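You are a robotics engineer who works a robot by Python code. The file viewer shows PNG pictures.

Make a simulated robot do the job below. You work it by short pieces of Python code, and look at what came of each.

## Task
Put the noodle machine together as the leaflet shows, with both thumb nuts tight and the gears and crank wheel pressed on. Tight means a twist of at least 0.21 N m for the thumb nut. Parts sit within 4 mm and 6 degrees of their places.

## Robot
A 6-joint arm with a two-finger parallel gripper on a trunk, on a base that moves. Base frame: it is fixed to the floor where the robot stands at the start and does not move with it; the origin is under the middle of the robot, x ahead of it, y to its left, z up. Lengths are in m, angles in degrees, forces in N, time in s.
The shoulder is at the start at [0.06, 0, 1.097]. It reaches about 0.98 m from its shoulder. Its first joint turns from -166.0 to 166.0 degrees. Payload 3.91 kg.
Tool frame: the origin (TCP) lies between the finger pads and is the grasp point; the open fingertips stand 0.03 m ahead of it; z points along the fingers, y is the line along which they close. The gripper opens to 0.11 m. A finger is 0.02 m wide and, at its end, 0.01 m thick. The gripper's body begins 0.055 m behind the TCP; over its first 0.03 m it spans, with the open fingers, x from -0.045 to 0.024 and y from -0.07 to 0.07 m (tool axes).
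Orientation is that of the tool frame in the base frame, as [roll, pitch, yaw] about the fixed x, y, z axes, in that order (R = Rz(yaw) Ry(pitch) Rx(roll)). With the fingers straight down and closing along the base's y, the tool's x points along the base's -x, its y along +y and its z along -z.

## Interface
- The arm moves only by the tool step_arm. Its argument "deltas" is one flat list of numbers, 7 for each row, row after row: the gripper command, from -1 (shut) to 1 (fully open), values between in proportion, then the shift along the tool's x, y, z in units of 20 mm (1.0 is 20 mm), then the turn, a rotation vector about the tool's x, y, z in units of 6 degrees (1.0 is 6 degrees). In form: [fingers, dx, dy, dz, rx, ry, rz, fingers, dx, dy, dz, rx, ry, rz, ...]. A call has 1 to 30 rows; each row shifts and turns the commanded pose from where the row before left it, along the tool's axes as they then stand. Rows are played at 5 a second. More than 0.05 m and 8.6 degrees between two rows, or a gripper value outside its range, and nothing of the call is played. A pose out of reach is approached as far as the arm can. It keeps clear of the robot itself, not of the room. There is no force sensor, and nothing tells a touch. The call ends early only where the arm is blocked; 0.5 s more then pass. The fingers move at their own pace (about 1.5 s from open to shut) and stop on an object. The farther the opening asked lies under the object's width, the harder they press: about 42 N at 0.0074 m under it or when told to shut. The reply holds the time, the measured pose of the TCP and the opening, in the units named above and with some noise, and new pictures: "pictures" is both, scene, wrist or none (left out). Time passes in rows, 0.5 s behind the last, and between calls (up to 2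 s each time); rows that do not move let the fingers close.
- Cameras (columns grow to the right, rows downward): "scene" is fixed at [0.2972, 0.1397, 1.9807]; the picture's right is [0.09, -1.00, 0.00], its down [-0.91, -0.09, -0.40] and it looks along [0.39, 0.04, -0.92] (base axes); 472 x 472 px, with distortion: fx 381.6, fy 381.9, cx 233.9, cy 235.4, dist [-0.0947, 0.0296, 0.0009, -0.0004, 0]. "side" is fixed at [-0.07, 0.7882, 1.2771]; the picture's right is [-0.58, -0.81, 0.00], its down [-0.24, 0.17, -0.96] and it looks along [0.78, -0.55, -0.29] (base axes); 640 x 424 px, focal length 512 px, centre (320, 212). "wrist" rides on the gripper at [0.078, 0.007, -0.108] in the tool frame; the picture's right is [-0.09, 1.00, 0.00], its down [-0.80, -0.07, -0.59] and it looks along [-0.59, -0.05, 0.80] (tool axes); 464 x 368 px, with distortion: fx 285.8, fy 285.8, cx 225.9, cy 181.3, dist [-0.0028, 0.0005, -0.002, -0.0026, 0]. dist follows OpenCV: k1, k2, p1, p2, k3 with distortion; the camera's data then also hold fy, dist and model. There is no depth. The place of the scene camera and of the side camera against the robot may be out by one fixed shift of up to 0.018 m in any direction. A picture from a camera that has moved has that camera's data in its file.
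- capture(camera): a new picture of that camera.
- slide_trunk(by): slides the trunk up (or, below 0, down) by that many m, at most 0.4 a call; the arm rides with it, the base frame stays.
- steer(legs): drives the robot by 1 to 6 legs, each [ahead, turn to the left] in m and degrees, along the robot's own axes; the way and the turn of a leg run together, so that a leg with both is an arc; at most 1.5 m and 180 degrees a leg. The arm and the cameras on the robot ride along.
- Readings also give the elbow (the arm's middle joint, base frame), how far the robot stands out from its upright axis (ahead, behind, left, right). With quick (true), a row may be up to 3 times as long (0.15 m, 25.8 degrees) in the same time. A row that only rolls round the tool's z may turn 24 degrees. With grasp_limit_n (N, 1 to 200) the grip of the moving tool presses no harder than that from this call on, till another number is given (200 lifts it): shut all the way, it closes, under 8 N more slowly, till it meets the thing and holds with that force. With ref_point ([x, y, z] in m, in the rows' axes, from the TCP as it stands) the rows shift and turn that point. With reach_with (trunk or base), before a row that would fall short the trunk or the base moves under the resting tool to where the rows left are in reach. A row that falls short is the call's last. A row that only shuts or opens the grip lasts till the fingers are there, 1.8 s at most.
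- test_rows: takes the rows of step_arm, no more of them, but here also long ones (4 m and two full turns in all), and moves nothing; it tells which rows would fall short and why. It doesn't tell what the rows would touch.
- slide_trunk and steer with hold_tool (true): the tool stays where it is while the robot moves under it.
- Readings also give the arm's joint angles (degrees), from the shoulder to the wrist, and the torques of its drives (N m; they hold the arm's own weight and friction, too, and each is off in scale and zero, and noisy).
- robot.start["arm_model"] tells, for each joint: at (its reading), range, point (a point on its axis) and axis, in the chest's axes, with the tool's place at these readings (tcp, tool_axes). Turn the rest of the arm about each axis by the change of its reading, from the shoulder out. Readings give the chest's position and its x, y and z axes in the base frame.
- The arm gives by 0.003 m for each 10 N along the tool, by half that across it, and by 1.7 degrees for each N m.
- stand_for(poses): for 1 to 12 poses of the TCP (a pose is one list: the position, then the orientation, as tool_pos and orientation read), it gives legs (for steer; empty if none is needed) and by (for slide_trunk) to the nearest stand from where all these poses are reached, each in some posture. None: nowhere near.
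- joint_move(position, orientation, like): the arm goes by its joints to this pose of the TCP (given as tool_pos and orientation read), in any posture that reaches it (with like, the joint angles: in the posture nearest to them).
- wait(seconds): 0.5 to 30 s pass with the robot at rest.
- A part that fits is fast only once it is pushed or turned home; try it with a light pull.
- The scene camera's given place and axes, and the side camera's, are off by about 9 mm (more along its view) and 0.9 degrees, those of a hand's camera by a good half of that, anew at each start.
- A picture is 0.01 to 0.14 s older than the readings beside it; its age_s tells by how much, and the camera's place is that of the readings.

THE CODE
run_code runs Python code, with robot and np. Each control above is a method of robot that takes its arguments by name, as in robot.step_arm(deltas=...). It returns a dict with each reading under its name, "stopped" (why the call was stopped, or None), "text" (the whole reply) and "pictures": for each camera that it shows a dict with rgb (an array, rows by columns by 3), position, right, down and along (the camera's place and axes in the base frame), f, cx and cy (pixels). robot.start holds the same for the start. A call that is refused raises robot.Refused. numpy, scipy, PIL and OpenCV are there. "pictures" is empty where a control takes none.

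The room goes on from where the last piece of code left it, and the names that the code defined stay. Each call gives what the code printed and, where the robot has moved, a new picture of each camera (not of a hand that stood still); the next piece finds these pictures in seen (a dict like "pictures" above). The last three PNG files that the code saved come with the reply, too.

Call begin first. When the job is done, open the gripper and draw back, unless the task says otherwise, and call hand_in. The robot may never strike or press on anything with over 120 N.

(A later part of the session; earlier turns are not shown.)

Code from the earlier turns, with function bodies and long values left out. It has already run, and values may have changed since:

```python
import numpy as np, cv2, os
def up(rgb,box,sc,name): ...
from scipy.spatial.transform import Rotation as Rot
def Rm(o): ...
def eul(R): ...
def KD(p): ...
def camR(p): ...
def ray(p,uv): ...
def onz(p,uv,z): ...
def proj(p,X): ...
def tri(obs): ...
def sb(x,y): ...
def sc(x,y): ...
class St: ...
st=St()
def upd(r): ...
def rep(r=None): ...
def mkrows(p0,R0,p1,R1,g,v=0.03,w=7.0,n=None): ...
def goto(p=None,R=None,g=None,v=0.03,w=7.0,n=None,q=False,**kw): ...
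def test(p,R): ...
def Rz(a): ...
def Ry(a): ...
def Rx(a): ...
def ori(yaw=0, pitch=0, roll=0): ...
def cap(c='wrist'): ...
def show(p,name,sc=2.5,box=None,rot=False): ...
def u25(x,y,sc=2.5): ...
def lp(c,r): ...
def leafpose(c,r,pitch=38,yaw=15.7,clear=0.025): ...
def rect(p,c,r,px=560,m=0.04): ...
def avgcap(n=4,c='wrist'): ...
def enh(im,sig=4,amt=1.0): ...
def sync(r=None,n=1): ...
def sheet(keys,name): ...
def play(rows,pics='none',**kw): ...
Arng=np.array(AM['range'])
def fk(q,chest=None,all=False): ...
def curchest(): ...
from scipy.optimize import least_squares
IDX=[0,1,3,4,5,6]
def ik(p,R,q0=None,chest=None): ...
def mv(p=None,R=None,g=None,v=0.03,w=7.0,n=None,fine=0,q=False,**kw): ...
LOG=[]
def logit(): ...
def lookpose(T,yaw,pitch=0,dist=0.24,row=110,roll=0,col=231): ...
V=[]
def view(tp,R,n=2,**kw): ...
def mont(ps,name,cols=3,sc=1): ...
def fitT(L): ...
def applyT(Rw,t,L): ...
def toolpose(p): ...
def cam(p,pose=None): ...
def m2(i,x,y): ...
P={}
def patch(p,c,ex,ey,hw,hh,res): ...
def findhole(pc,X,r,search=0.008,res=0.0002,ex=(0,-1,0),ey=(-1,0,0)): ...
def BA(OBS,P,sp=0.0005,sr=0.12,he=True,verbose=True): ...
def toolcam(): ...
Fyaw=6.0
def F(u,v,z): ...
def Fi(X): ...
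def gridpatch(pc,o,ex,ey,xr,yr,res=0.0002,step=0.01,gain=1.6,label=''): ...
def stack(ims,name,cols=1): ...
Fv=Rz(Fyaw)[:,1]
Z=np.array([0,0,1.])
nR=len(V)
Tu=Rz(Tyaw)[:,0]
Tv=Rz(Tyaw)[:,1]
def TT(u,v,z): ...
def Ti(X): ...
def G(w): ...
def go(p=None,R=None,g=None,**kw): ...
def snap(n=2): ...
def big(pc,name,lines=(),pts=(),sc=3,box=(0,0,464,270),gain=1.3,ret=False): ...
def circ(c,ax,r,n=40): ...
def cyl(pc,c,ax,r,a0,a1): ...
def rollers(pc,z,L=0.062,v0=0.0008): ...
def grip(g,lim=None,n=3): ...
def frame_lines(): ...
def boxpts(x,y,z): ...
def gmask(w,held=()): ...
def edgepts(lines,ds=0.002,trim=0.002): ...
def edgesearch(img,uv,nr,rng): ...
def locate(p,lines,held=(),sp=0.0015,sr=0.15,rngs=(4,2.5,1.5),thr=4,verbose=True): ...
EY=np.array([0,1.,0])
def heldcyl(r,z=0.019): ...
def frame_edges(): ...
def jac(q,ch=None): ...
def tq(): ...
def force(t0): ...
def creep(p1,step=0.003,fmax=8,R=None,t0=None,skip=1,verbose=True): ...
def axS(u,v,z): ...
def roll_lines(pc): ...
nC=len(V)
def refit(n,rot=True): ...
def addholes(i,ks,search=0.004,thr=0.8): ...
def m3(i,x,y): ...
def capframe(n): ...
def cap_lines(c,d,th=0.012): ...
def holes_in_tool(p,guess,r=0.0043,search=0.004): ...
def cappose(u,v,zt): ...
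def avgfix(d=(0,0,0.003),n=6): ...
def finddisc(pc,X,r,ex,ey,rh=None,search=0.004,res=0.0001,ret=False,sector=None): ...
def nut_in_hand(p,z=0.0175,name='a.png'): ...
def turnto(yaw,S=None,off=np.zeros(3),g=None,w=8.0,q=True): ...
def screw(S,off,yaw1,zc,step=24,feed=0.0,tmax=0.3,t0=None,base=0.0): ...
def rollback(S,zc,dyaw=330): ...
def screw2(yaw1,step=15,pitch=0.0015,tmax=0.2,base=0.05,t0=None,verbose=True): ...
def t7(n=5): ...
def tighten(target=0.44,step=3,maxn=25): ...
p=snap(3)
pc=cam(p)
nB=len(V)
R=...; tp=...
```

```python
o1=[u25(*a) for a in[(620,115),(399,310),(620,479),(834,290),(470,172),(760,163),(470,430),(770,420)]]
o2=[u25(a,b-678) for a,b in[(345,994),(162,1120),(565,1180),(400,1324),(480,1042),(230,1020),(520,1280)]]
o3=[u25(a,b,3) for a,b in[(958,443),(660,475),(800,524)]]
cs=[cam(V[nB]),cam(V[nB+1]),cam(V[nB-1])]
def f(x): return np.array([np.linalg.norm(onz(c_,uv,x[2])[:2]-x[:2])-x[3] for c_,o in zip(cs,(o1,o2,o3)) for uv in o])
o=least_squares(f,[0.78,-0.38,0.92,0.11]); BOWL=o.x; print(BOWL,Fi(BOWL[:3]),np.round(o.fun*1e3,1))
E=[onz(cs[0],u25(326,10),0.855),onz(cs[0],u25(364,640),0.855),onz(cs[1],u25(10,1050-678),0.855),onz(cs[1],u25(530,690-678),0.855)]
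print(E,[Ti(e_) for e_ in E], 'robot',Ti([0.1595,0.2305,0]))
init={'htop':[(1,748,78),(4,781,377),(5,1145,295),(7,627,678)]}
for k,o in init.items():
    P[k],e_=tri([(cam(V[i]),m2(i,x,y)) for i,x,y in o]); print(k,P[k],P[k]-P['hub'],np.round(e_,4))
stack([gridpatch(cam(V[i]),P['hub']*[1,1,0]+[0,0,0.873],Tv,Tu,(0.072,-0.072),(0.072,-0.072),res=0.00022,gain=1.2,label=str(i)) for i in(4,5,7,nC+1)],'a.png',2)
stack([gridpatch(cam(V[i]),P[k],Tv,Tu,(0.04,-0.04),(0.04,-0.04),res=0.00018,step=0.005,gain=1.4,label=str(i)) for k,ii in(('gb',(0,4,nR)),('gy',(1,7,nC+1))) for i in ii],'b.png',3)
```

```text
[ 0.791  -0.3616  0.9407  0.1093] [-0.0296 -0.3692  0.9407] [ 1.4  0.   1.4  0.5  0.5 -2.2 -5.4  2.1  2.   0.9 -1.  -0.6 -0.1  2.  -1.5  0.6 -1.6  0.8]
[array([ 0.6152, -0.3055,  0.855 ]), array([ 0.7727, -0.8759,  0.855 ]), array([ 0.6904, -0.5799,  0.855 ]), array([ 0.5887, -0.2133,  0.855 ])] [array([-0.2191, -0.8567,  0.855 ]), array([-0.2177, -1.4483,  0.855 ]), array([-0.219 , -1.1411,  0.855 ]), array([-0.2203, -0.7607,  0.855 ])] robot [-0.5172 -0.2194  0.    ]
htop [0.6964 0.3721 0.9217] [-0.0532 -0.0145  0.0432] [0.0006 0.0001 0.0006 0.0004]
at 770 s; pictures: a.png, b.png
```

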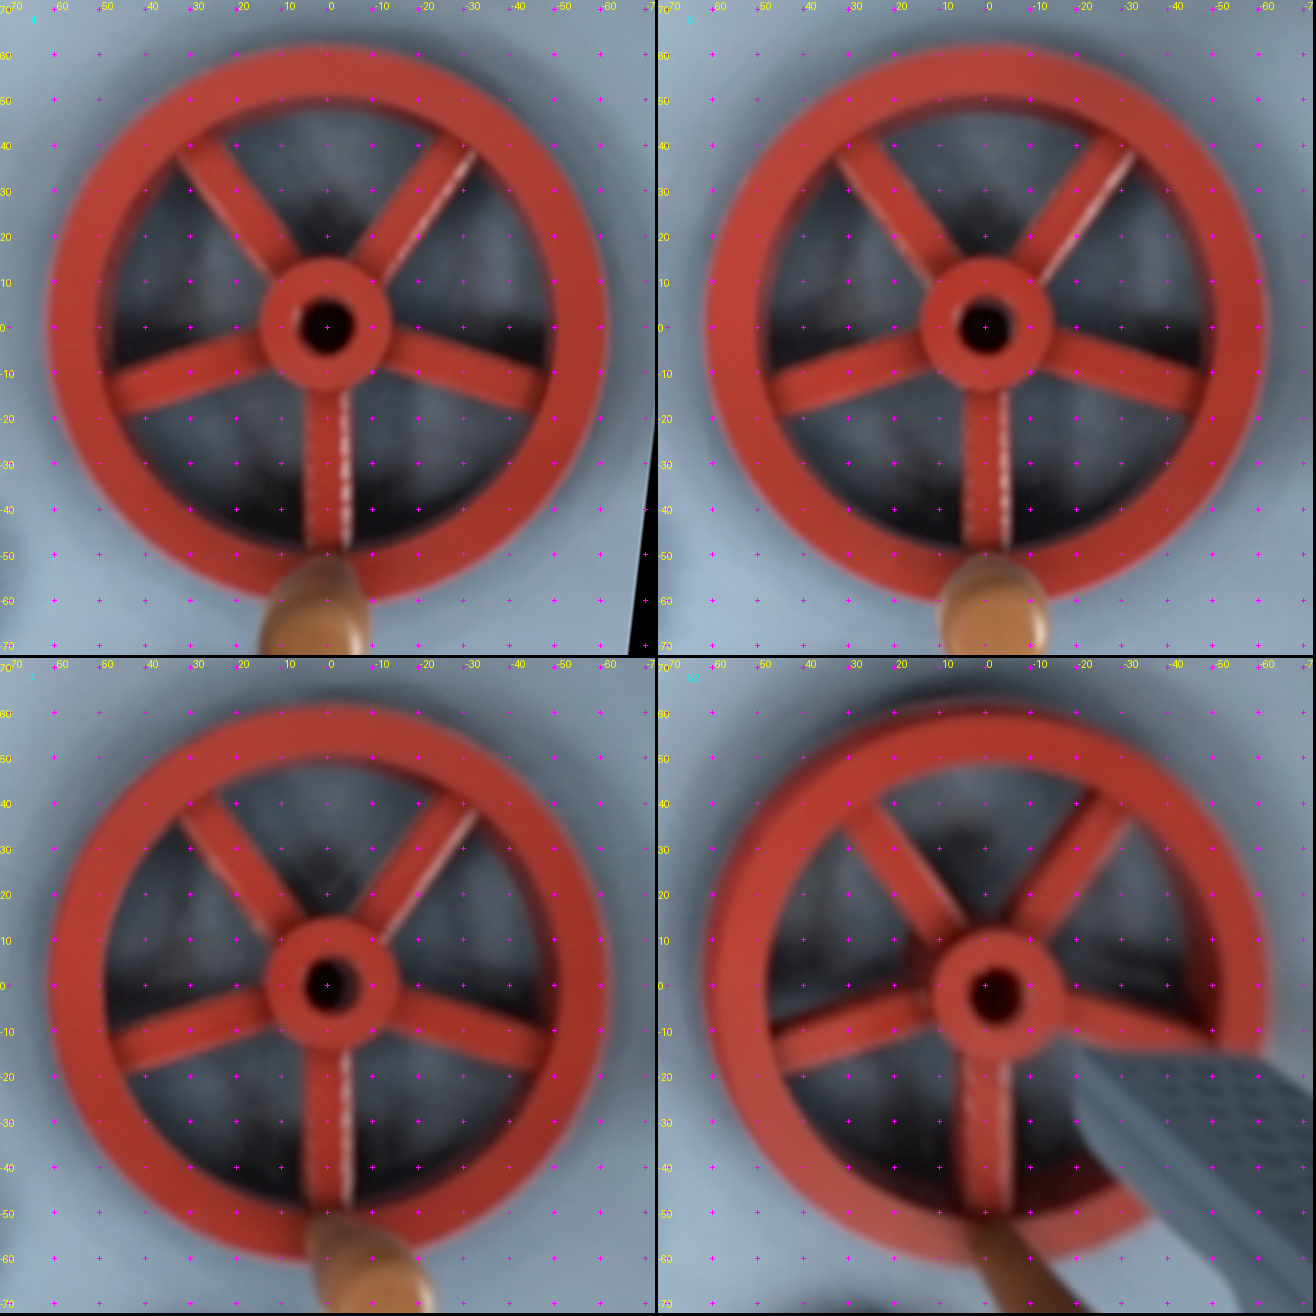

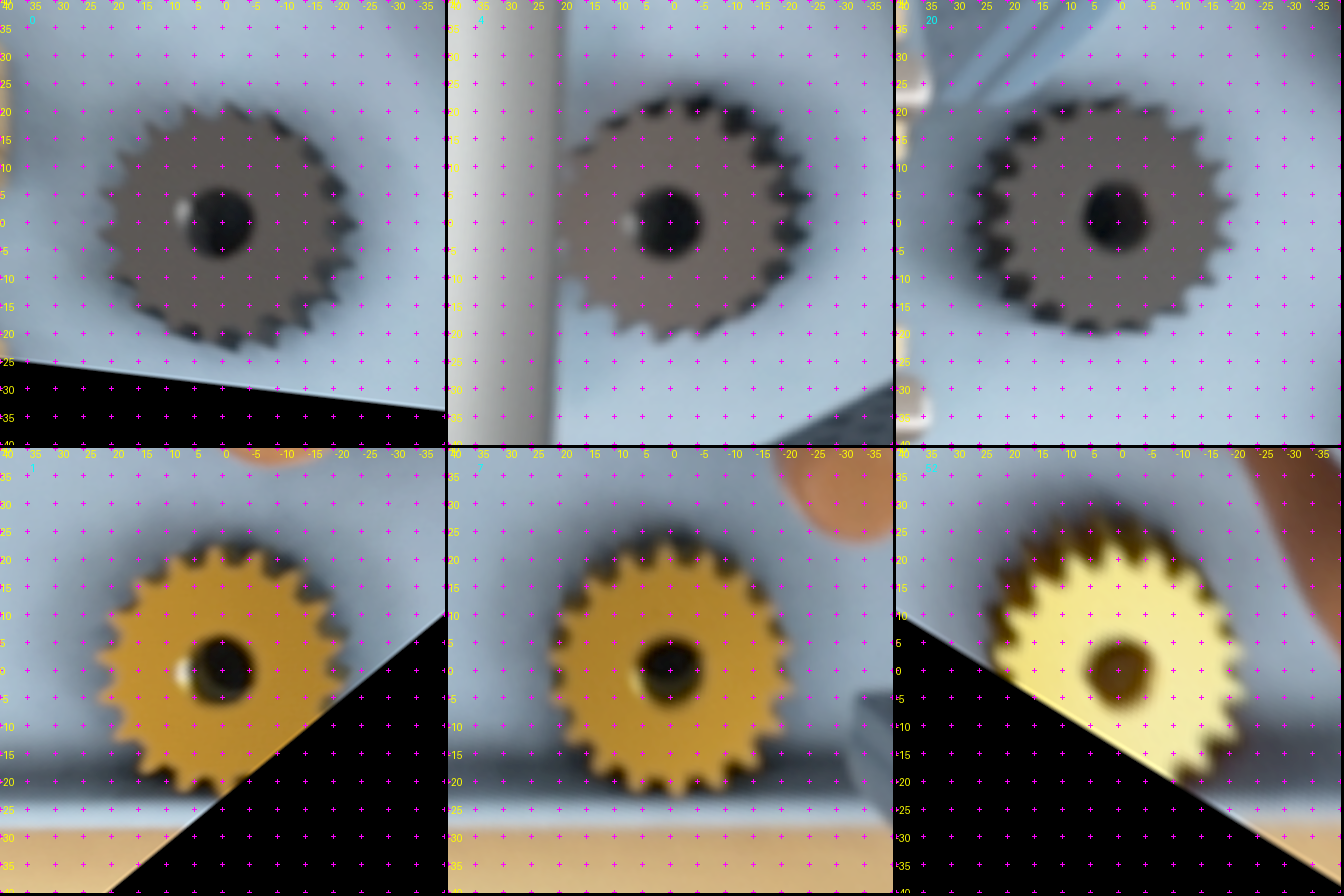

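```python
RG=ori(96,70); print(RG)
def margin(q): return float(np.min(np.minimum(q[IDX]-Arng[IDX,0],Arng[IDX,1]-q[IDX])))
for v in(-0.22,-0.40,-0.48,-0.56,-0.64):
  for zc_ in (1.10,1.17):
    ch=(TT(-0.52,v,zc_),Rz(15)); out=[]
    for nm,p_,R in [('gb',P['gb']+[0,0,.02],ori(15,20)),('gy',P['gy']+[0,0,.02],ori(15,20)),('wheel',P['hub']+Tu*.056+[0,0,.02],ori(105,0)),('ins',F(-.046,-.105,.99),RG),('pre',F(-.046,-.16,.99),RG),('crankH',F(-.088,-.125,1.042),ori(96,90)@Rz(90)),('feedpick',TT(.16,-.37,.96),ori(15)),('feedplace',F(0,0,1.08),ori(6))]:
        best=None
        for q0 in([0,40,0,70,0,70,0],[30,50,0,70,60,100,-120],[30,50,0,70,60,100,-30]):
            q,e_=ik(p_,R,q0,ch)
            if best is None or (round(e_,1),-margin(q))<best[0]: best=((round(e_,1),-margin(q)),q)
        out.append('%s %s J6=%.0f J4=%.0f'%(nm,'ok' if best[0][0]<.1 else 'NO',best[1][5],best[1][3]))
    print(v,zc_,ch[0][:2],' | '.join(out))
```

```text
[[ 0.0358 -0.9945 -0.0982]
 [-0.3401 -0.1045  0.9345]
 [-0.9397 -0.     -0.342 ]]
-0.22 1.1 [0.157  0.2292] gb ok J6=-6 J4=123 | gy ok J6=-3 J4=133 | wheel ok J6=45 J4=87 | ins NO J6=115 J4=42 | pre NO J6=115 J4=33 | crankH NO J6=115 J4=58 | feedpick ok J6=54 J4=79 | feedplace ok J6=65 J4=79
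-0.22 1.17 [0.157  0.2292] gb ok J6=-7 J4=122 | gy ok J6=-13 J4=131 | wheel ok J6=39 J4=87 | ins NO J6=115 J4=36 | pre NO J6=115 J4=26 | crankH NO J6=115 J4=54 | feedpick ok J6=48 J4=80 | feedplace ok J6=57 J4=84
-0.4 1.1 [0.2045 0.0556] gb ok J6=17 J4=110 | gy ok J6=-10 J4=124 | wheel ok J6=48 J4=81 | ins ok J6=100 J4=84 | pre ok J6=106 J4=74 | crankH NO J6=115 J4=87 | feedpick ok J6=52 J4=84 | feedplace ok J6=57 J4=100
-0.4 1.17 [0.2045 0.0556] gb ok J6=-13 J4=108 | gy ok J6=-10 J4=123 | wheel ok J6=42 J4=80 | ins ok J6=96 J4=82 | pre ok J6=102 J4=72 | crankH ok J6=115 J4=83 | feedpick ok J6=45 J4=85 | feedplace ok J6=48 J4=104
-0.48 1.1 [ 0.2256 -0.0216] gb ok J6=24 J4=100 | gy ok J6=-15 J4=117 | wheel ok J6=52 J4=74 | ins ok J6=92 J4=98 | pre ok J6=97 J4=90 | crankH ok J6=110 J4=100 | feedpick ok J6=53 J4=81 | feedplace ok J6=56 J4=105
-0.48 1.17 [ 0.2256 -0.0216] gb ok J6=19 J4=99 | gy ok J6=-12 J4=115 | wheel ok J6=46 J4=73 | ins ok J6=88 J4=96 | pre ok J6=93 J4=88 | crankH ok J6=107 J4=98 | feedpick ok J6=47 J4=82 | feedplace ok J6=46 J4=109
-0.56 1.1 [ 0.2467 -0.0988] gb ok J6=32 J4=88 | gy ok J6=22 J4=107 | wheel ok J6=57 J4=63 | ins ok J6=86 J4=109 | pre ok J6=90 J4=103 | crankH ok J6=104 J4=112 | feedpick ok J6=56 J4=76 | feedplace ok J6=55 J4=107
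-0.56 1.17 [ 0.2467 -0.0988] gb ok J6=27 J4=86 | gy ok J6=17 J4=105 | wheel ok J6=52 J4=62 | ins ok J6=82 J4=107 | pre ok J6=86 J4=101 | crankH ok J6=100 J4=110 | feedpick ok J6=49 J4=77 | feedplace ok J6=45 J4=111
-0.64 1.1 [ 0.2678 -0.1759] gb ok J6=41 J4=72 | gy ok J6=29 J4=95 | wheel ok J6=66 J4=46 | ins ok J6=80 J4=118 | pre ok J6=83 J4=113 | crankH ok J6=99 J4=122 | feedpick ok J6=60 J4=68 | feedplace ok J6=55 J4=107
-0.64 1.17 [ 0.2678 -0.1759] gb ok J6=36 J4=70 | gy ok J6=24 J4=93 | wheel ok J6=61 J4=45 | ins ok J6=77 J4=116 | pre ok J6=80 J4=111 | crankH ok J6=95 J4=119 | feedpick ok J6=53 J4=69 | feedplace ok J6=45 J4=111
at 770 s; pictures: none, as the robot has not moved
```

```python
go([0.62,-0.05,1.20],ori(0,0))
r=robot.steer(legs=[[-0.10,0],[0,-89.5],[0.345,0]],hold_tool=True); upd(r); sync(r); print(r['text']); print(Ti(r['chest position']))
```

```text
t 772.2 pos [0.6192, -0.0487, 1.1999] ori [-179.9, 0.1, 180.0] w 0.1098 err mm [-0.8  1.3 -0.1] deg [-0.1 -0.1 -0. ] stop None
t: 795.1
tool_pos: [0.6186, -0.0468, 1.1996]
orientation: [-179.9, 0.1, -179.7]
width: 0.1098
joint angles: [-92.4, 5.3, 0.0, 104.4, 0.0, 70.2, 16.9]
joint torques: [0.48, -13.03, 0.14, -8.36, -0.07, -0.08, 0.06]
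elbow: [0.2743, -0.1542, 1.4957]
trunk travel left (down, up): [-0.524, 0.086]
robot x, y, heading: [0.1863, -0.1162, -75.3]
stands out: [0.26, 0.26, 0.483, 0.263]
chest position: [0.1879, -0.1165, 1.0977]
chest axes: [[0.2562, -0.9666, -0.0001], [0.9666, 0.2562, -0.0002], [0.0002, -0.0001, 1.0]]
[-0.5814 -0.5616  1.0977]
at 795 s; pictures: scene, wrist, side
```

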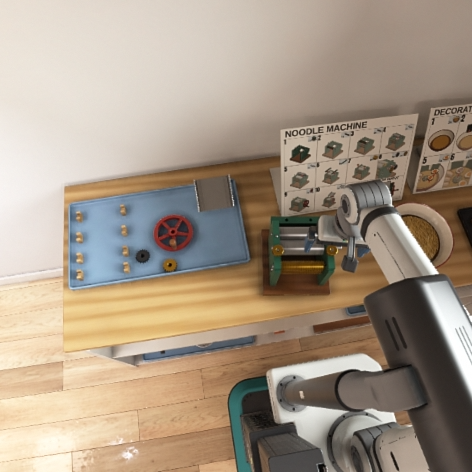

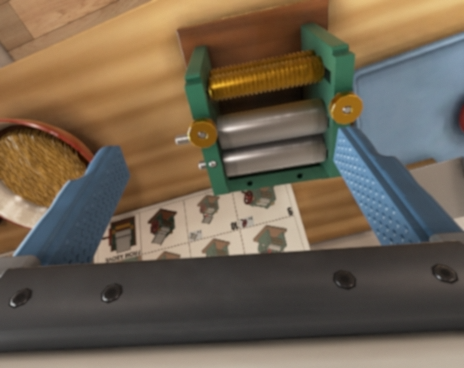

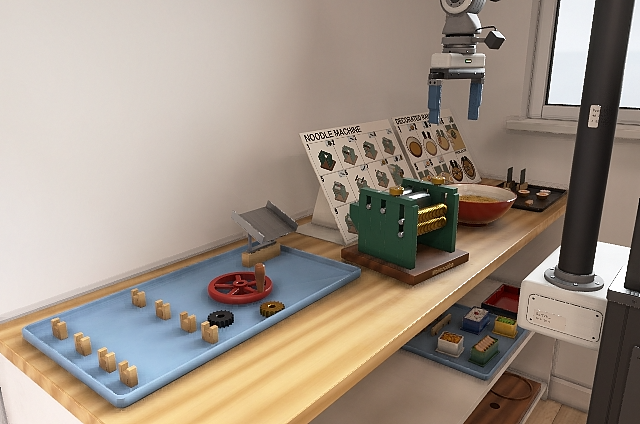

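```python
r=robot.steer(legs=[[0,90.3]],hold_tool=True); upd(r); sync(r); print(r['stopped'],r['robot x, y, heading'],Ti(r['chest position']))
du=-0.522-Ti(r['chest position'])[0]
r=robot.steer(legs=[[float(np.clip(du,0,0.07)),0]],hold_tool=True); upd(r); sync(r); print(r['text']); print(Ti(r['chest position']))
```

```text
None [0.1905, -0.1202, 16.1] [-0.5818 -0.5658  1.0987]
t: 810.2
tool_pos: [0.6159, -0.0378, 1.1993]
orientation: [179.9, 0.1, -178.5]
width: 0.1098
joint angles: [7.1, -11.4, 0.0, 121.8, 0.1, 69.6, 7.4]
joint torques: [-0.22, -5.77, 0.21, -8.75, -0.1, 0.05, 0.03]
elbow: [0.2599, -0.093, 1.4961]
trunk travel left (down, up): [-0.524, 0.086]
robot x, y, heading: [0.2429, -0.1037, 15.9]
stands out: [0.423, 0.26, 0.263, 0.263]
chest position: [0.2446, -0.1044, 1.098]
chest axes: [[0.9615, 0.2749, 0.0005], [-0.2749, 0.9615, 0.0], [-0.0004, -0.0001, 1.0]]
[-0.5235 -0.5649  1.098 ]
at 810 s; pictures: scene, wrist, side
```

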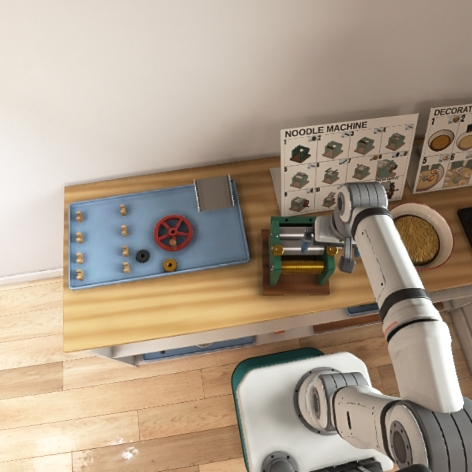

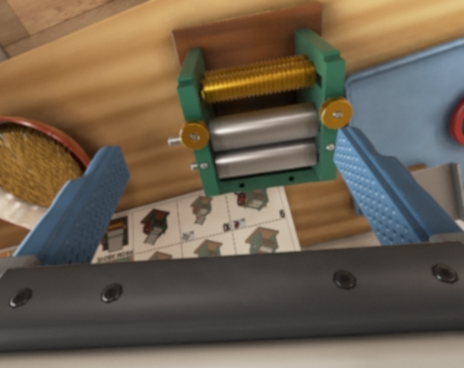

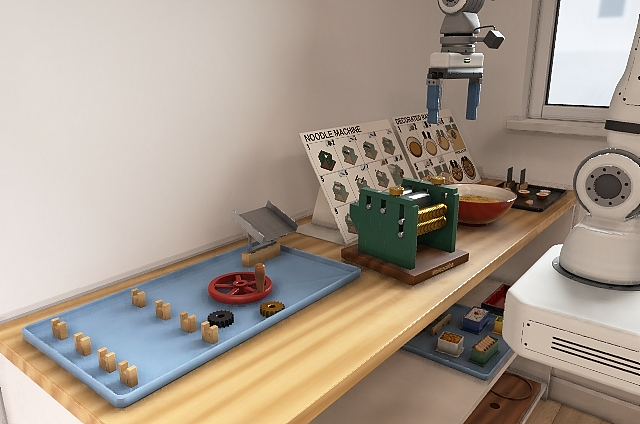

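```python
n0=len(LOG)
for pp,yy in [([0.66,0.0,1.17],10),([0.70,0.06,1.15],30),([0.73,-0.02,1.14],60),([0.73,-0.08,1.14],96),([0.72,-0.14,1.14],96),([0.72,-0.17,1.15],96)]: go(pp,ori(yy),q=True)
refit(len(LOG)-n0)
def pathcheck(way,verbose=True):
    q=np.array(st.last['joint angles'],float); p0,R0=st.p,st.R; worst=999;bad=0;j6=[];cl=9
    rim=circ(BOWL[:3],Z,BOWL[3],60)
    for p1,R1 in way:
        rv=Rot.from_matrix(R0.T@R1).as_rotvec(); n=max(2,int(np.linalg.norm(np.array(p1)-p0)/0.03),int(np.degrees(np.linalg.norm(rv))/7))
        for i in range(1,n+1):
            p_=p0+(np.array(p1)-p0)*i/n; R_=R0@Rot.from_rotvec(rv*i/n).as_matrix(); q,e_=ik(p_,R_,q); bad=max(bad,e_); worst=min(worst,margin(q)); j6.append(q[5])
            pts=fk(q,all=True)[2]; seg=np.vstack([np.linspace(pts[4],pts[5],10),np.linspace(pts[5],p_-R_[:,2]*0.06,10)])
            cl=min(cl,np.linalg.norm(seg[:,None]-rim[None],axis=2).min())
        if verbose: print('q',np.round(q))
        p0,R0=np.array(p1),R1
    print('max ik err %.2f, min joint margin %.0f, J6 %.0f..%.0f, axis-to-bowl %.3f'%(bad,worst,min(j6),max(j6),cl)); return bad<0.1 and worst>1
pathcheck([(F(-.066,-.17,1.10),RG),(F(-.046,-.15,1.01),RG),(F(-.046,-.11,0.995),RG)])
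```

```text
rot [0.0231 0.1198 0.076 ] shift [ 1.0833 -0.4     1.2167] rms mm [0.5747 0.6755 1.1287] deg [0.2324 0.117  0.1341]
q [  47.   33.    0.  105.   49.   98. -147.]
q [  44.   42.    0.  105.   51.   90. -153.]
q [  40.   42.    0.  109.   54.   86. -155.]
max ik err 0.00, min joint margin 17, J6 65..98, axis-to-bowl 0.103
at 817 s; pictures: scene, wrist, side
```

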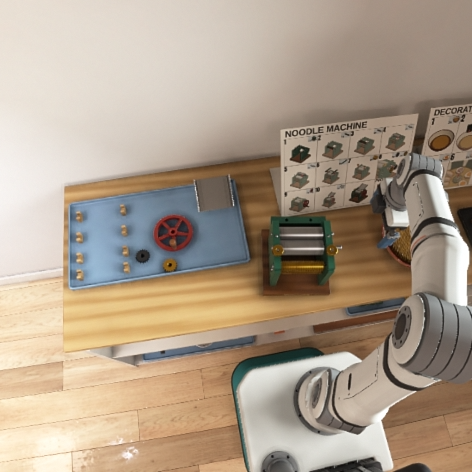

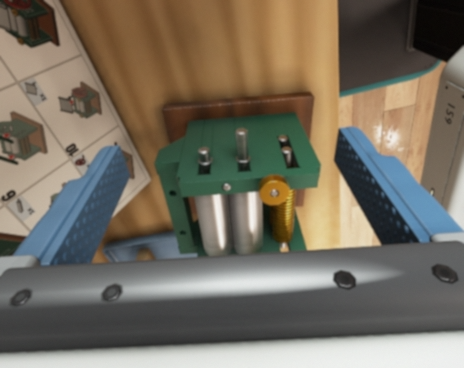

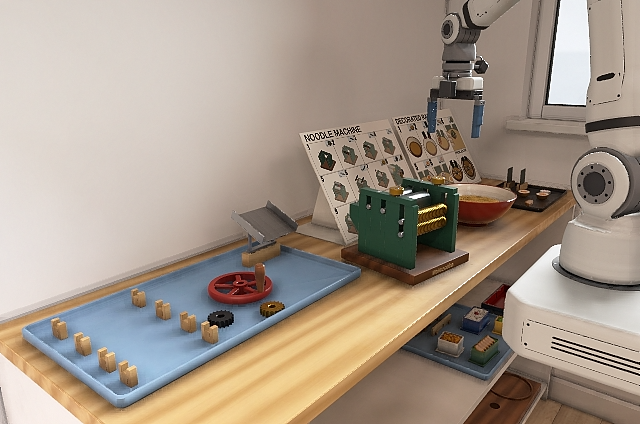

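```python
RG=ori(-84,-70); print(RG)
st.yaw=96.0
turnto(-84,F(-.066,-.17,1.15))
way=[(F(-.066,-.19,1.10),RG),(F(-.066,-.19,1.04),RG),(F(-.046,-.11,0.995),RG)]
if pathcheck(way):
    go(*way[0]); go(*way[1],v=0.015); p=snap(3); pc=cam(p)
    def shaft_lines(pc,z=0.9865):
        return cyl(pc,F(-.088,0,z),Fv,.005,-.115,-.083)+cyl(pc,F(-.046,0,z),Fv,.005,-.094,-.083)
    big(pc,'a.png',shaft_lines(pc)+[circ(F(-.1145,-.072,1.0384),Z,.015)],sc=3)
```

```text
[[-0.0358  0.9945 -0.0982]
 [ 0.3401  0.1045  0.9345]
 [ 0.9397  0.     -0.342 ]]
q [ 49.  34.   0. 102.  48.  99.  33.]
q [ 49.  40.   0. 103.  47.  95.  28.]
q [ 40.  42.   0. 109.  54.  86.  25.]
max ik err 0.00, min joint margin 16, J6 65..99, axis-to-bowl 0.103
t 824.4 pos [0.7357, -0.1873, 1.0978] ori [179.6, -70.3, 96.2] w 0.1098 err mm [-0.3 -0.2 -2.2] deg [ 0.3 -0.1 -0.2] stop None
t 825.6 pos [0.7368, -0.1869, 1.0383] ori [179.5, -70.2, 96.4] w 0.1098 err mm [ 0.8  0.2 -1.7] deg [ 0.2 -0.1 -0.1] stop None
at 826 s; pictures: scene, wrist, side, a.png
```

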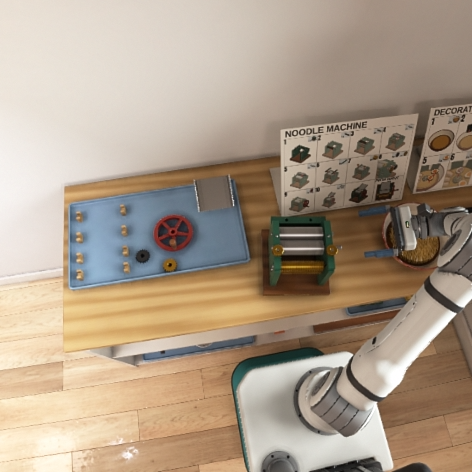

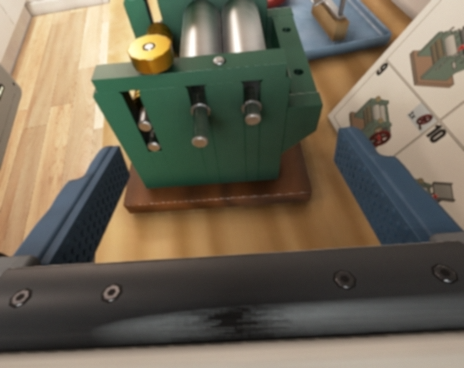

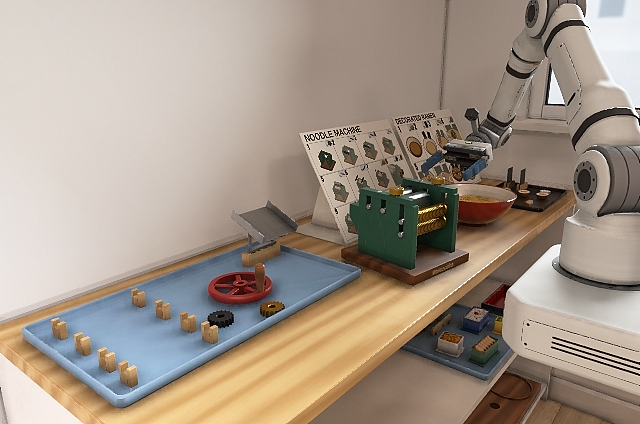

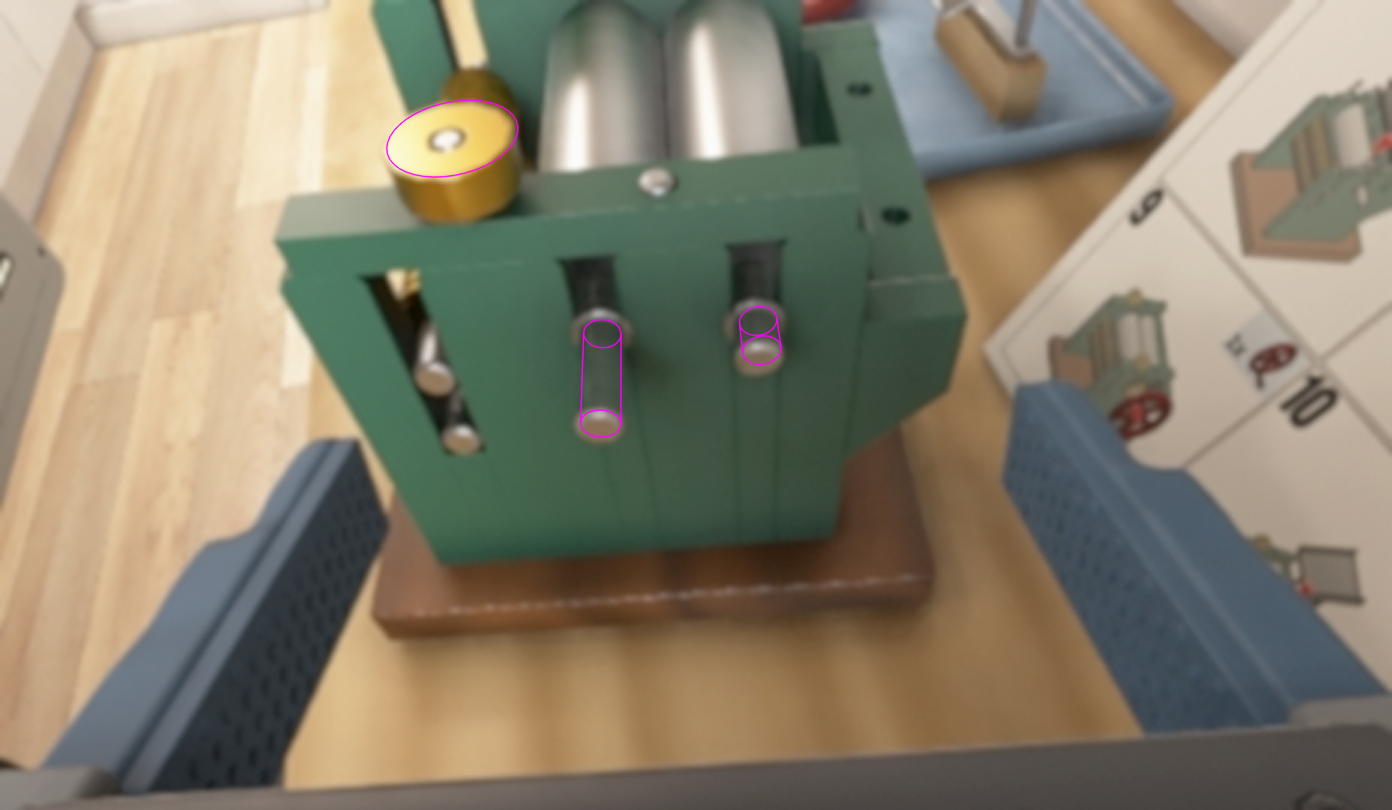

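```python
SV=[len(V)-1]
for pp,R in [(F(-.066,-.165,1.005),RG),(F(-.066,-.17,1.075),ori(-84,-45)),(F(-.066,-.13,1.11),ori(-84,-20))]:
    if pathcheck([(pp,R)],False): go(pp,R,v=0.02); snap(3); SV.append(len(V)-1)
ims=[]
for i in SV:
    pc=cam(V[i]); c_=proj(pc,F(-.066,-.10,.9865))[0]; x0,y0=int(c_[0])-55,max(0,int(c_[1])-45); print(i,x0,y0)
    ims.append(big(pc,'',cyl(pc,F(-.088,0,.9865),Fv,.006,-.115,-.083)+cyl(pc,F(-.046,0,.9865),Fv,.006,-.095,-.083),sc=6,box=(x0,y0,x0+110,y0+90),ret=True,gain=1.5))
stack(ims,'a.png',2)
```

```text
max ik err 0.00, min joint margin 23, J6 90..92, axis-to-bowl 0.095
t 826.6 pos [0.7341, -0.1614, 1.003] ori [179.5, -70.2, 96.4] w 0.1098 err mm [ 0.7  0.9 -2. ] deg [ 0.2 -0.1 -0.1] stop None
max ik err 0.00, min joint margin 29, J6 78..86, axis-to-bowl 0.125
t 827.8 pos [0.7339, -0.1681, 1.0738] ori [-179.9, -45.0, 95.9] w 0.1098 err mm [-0.  -0.8 -1.2] deg [-0.   0.1 -0. ] stop None
max ik err 0.00, min joint margin 34, J6 64..73, axis-to-bowl 0.207
t 829.0 pos [0.7304, -0.127, 1.1093] ori [179.9, -20.0, 95.6] w 0.1098 err mm [ 0.7  0.5 -0.7] deg [ 0.  -0.1 -0.4] stop None
99 173 78
100 171 68
101 173 66
102 172 61
at 829 s; pictures: scene, wrist, side, a.png
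```

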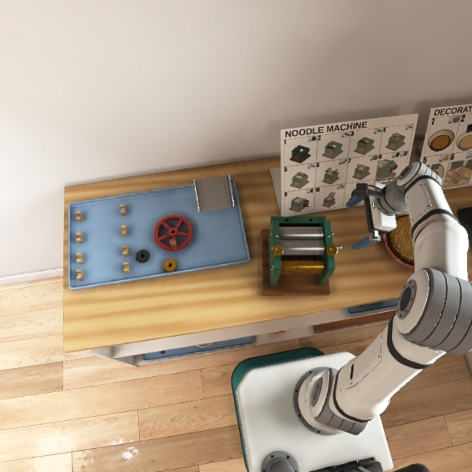

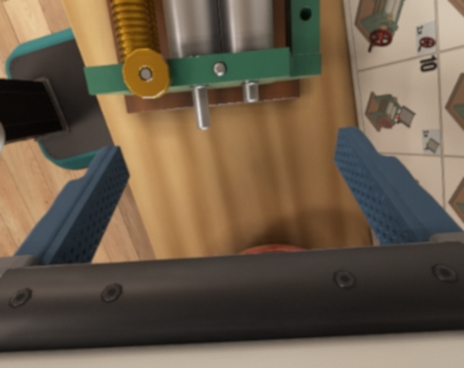

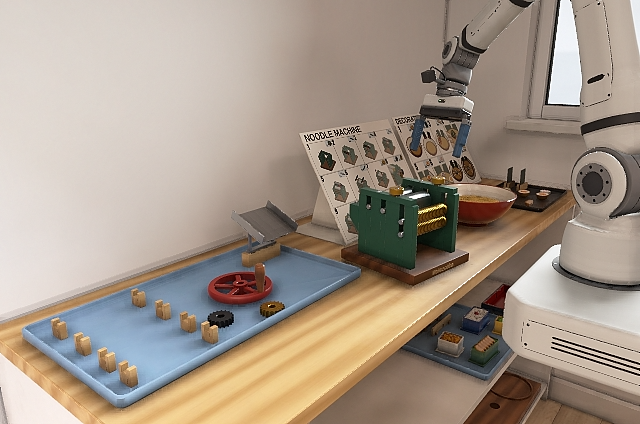

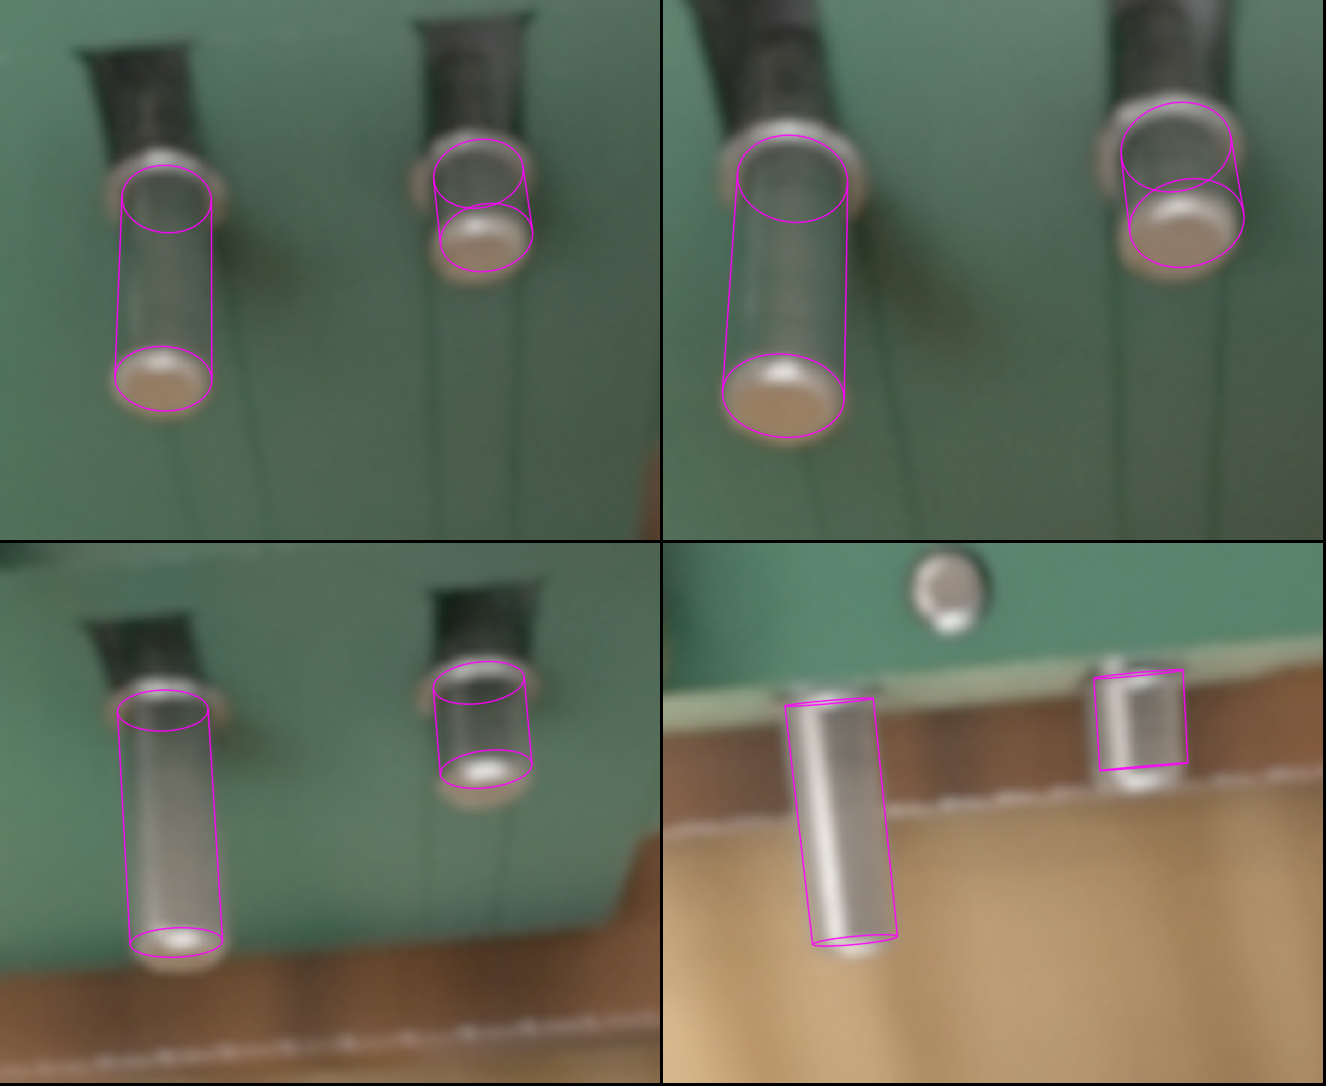

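```python
org=[(173,78),(171,68),(173,66),(172,61)]
def z6(j,x,y): return (org[j][0]+(x-663*(j%2)+.5)/6-.5, org[j][1]+(y-543*(j//2)+.5)/6-.5)
for k,o in {'long':[(162,391),(783,411),(178,956),(856,956)],'short':[(480,256),(1179,244),(485,792),(1139,791)]}.items():
    P[k],e_=tri([(cam(V[SV[j]]),z6(j,*o[j])) for j in range(4)]); print(k,Fi(P[k]),np.round(e_,4))
for i in (SV[0],SV[3]):
    for k in('bhL','bhR'):
        pc=cam(V[i]); uv=proj(pc,P[k])[0]
        if uv[1]>8: X,sc_=findhole(pc,P[k],0.0043,search=0.004); print(i,k,Rz(Fyaw).T@(X-P[k])*1e3,sc_)
Rgb=ori(105,20)
way=[([0.68,-0.02,1.17],ori(-20,0)),([0.66,0.25,1.14],ori(50,0)),(P['gb']+[0,-0.02,0.14],Rgb),(P['gb']+[0,0,0.02],Rgb)]
pathcheck(way)
```

```text
long [-0.0879 -0.1171  0.9868] [0.0001 0.0001 0.0002 0.0001]
short [-0.0468 -0.0982  0.9866] [0.0003 0.0003 0.0005 0.    ]
99 bhL [-0.2978 -0.0592  0.    ] 0.958299
99 bhR [-0.3396 -0.457   0.    ] 0.9757402
102 bhR [-0.4442 -1.4515  0.    ] 0.9841527
q [  6.  -1.   0. 116.   0.  65.  30.]
q [-28.  15.   0. 101.  -0.  64.  -7.]
q [-35.  39.   0.  87.  23.  45. -69.]
q [-36.  51.   0.  85.  28.  35. -75.]
max ik err 0.00, min joint margin 31, J6 35..65, axis-to-bowl 0.266
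at 829 s; pictures: none, as the robot has not moved
```

```python
Aa=np.array([np.sin(np.radians(20)),0,np.cos(np.radians(20))]); Ab=np.array([Aa[2],0,-Aa[0]])
gT=Aa*0.021-Ab*0.007
go(F(-.066,-.13,1.16),q=True); go(*way[0],g=G(0.056),q=True); go(*way[1],q=True); go(*way[2],q=True)
n0=len(LOG)
for h in(0.09,0.075,0.06,0.045,0.035): go(P['gb']+[0,0,h]-Rgb@gT,Rgb,q=True)
refit(5,rot=False)
go(P['gb']+[0,0,0.022]-Rgb@gT,Rgb,v=0.008)
def gear_in_tool(p,g0,name='a.png',search=0.004):
    tc=dict(toolcam(),rgb=p['rgb']); h,sc_=findhole(tc,g0,0.0062,search=search,res=0.0001,ex=Ab,ey=EY)
    print('hole a,b,y mm',np.round([h@Aa*1e3,h@Ab*1e3,h[1]*1e3],2),sc_)
    if name: big(tc,name,[circ(h,Aa,.0062),circ(h,Aa,.0225),circ(h+Aa*.011,Aa,.0225)],sc=6,box=(140,90,320,220),gain=1.6)
    return h
p=snap(3); tp,tR=toolpose(p); g0=tR.T@(P['gb']-tp); print(g0@Aa,g0@Ab,g0[1]); h=gear_in_tool(p,g0)
```

```text
shift [ 1.8309 -0.5956 -2.964 ]
t 841.2 pos [0.6651, 0.4633, 0.9134] ori [-179.9, 20.0, -75.0] w 0.0563 err mm [-0.1  1.3 -0.5] deg [ 0.  -0.1 -0. ] stop None
0.043264235952380145 -0.006511258035593208 0.00044849832966216635
hole a,b,y mm [43.26 -6.05 -0.09] 0.95634115
at 841 s; pictures: scene, wrist, side, a.png
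```

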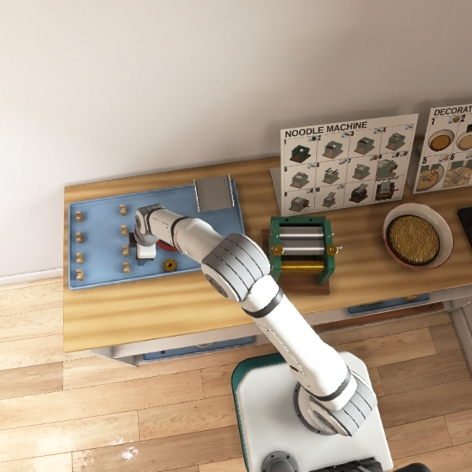

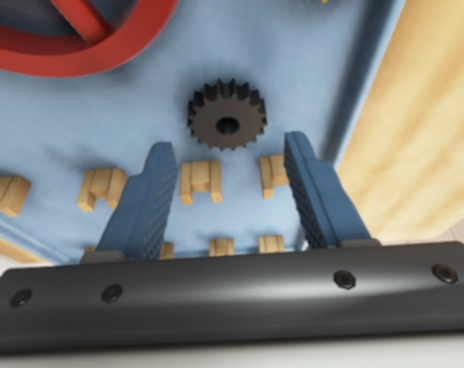

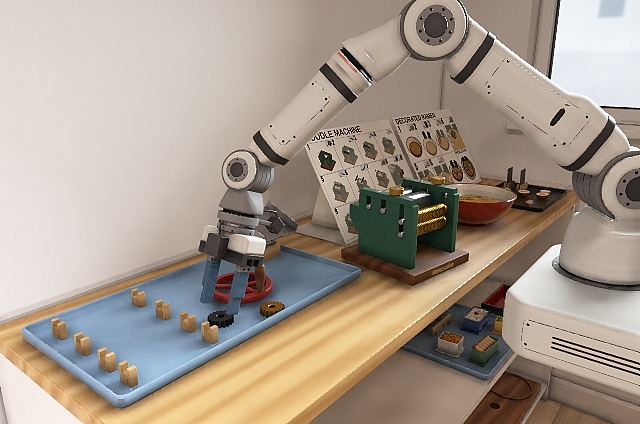

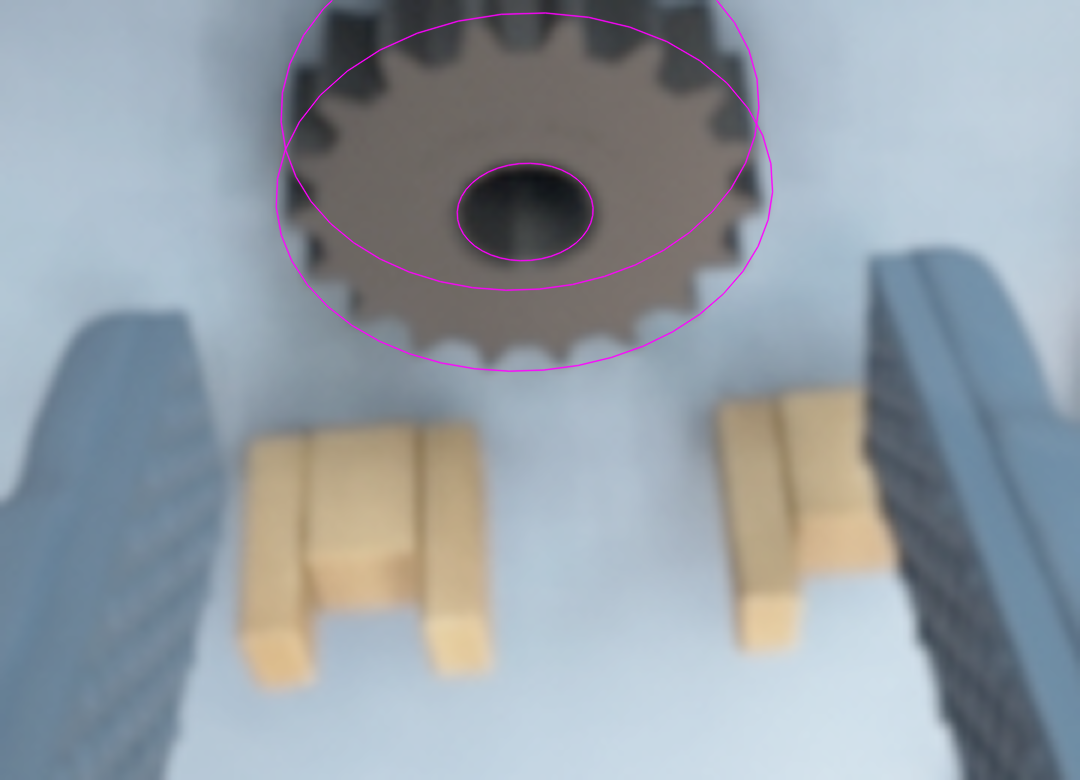

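```python
go(st.p+st.R@(Ab*0.0007)+[0,0,-0.010],v=0.005,q=True)
ok=creep(st.p+[0,0,-0.0122],0.0015,fmax=3.5)
if not ok: go(st.p+[0,0,0.002],n=1)
p=snap(3); tp,tR=toolpose(p); g0=tR.T@(P['gb']-tp); print(g0@Aa,g0@Ab,g0[1]); h=gear_in_tool(p,g0,name='b.png')
grip(-1,lim=200)
go(st.p+[0,0,0.02],v=0.006,q=True); go(st.p+[0,0,0.05],v=0.02,q=True)
p=snap(3); h=gear_in_tool(p,h)
```

```text
cmd [-68.4 462.3 902.5] meas-cmd [-0.5  0.9 -0.1] F [0. 0. 0.] M [0. 0. 0.] w 0.0563
cmd [-68.4 462.3 901.2] meas-cmd [-0.9 -1.8 -0.4] F [-0.9 -0.4 -0. ] M [ 0.02 -0.09 -0.01] w 0.0563
cmd [-68.4 462.3 899.8] meas-cmd [-1.4  0.   0. ] F [0.  0.2 0.2] M [-0.07  0.    0.03] w 0.0563
cmd [-68.4 462.3 898.4] meas-cmd [-0.7  1.4 -0.3] F [-0.1  0.3 -0.2] M [-0.06 -0.01  0.02] w 0.0563
cmd [-68.4 462.3 897.1] meas-cmd [-1.  -0.  -0.9] F [-0.4  0.4 -0.1] M [-0.05 -0.04  0.03] w 0.0563
cmd [-68.4 462.3 895.7] meas-cmd [-0.2  0.4 -1.2] F [-0.6  0.1  0.2] M [-0.06 -0.07  0.  ] w 0.0563
cmd [-68.4 462.3 894.4] meas-cmd [-0.3  0.1 -0.3] F [ 0.1  0.4 -0.1] M [-0.21  0.09  0.05] w 0.0563
cmd [-68.4 462.3 893. ] meas-cmd [-1.  -0.2  0.6] F [-0.1 -0.1 -0.3] M [0.03 0.01 0.  ] w 0.0563
cmd [-68.4 462.3 891.7] meas-cmd [-0.8 -0.2 -0.5] F [-0.7 -0.6 -0. ] M [ 0.04 -0.09 -0.02] w 0.0563
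0.02069899680908545 -0.008116093564088366 -0.00020760109671930712
hole a,b,y mm [20.7  -7.26 -0.65] 0.9485478
t 848.3 pos [0.6653, 0.4605, 0.8926] ori [-179.8, 19.9, -75.1] w 0.0384 err mm [-0.1 -0.8  0.9] deg [-0.  -0.2 -0.2] stop None
hole a,b,y mm [20.7  -8.8   0.11] 0.93452907
at 851 s; pictures: scene, wrist, side, b.png, a.png
```

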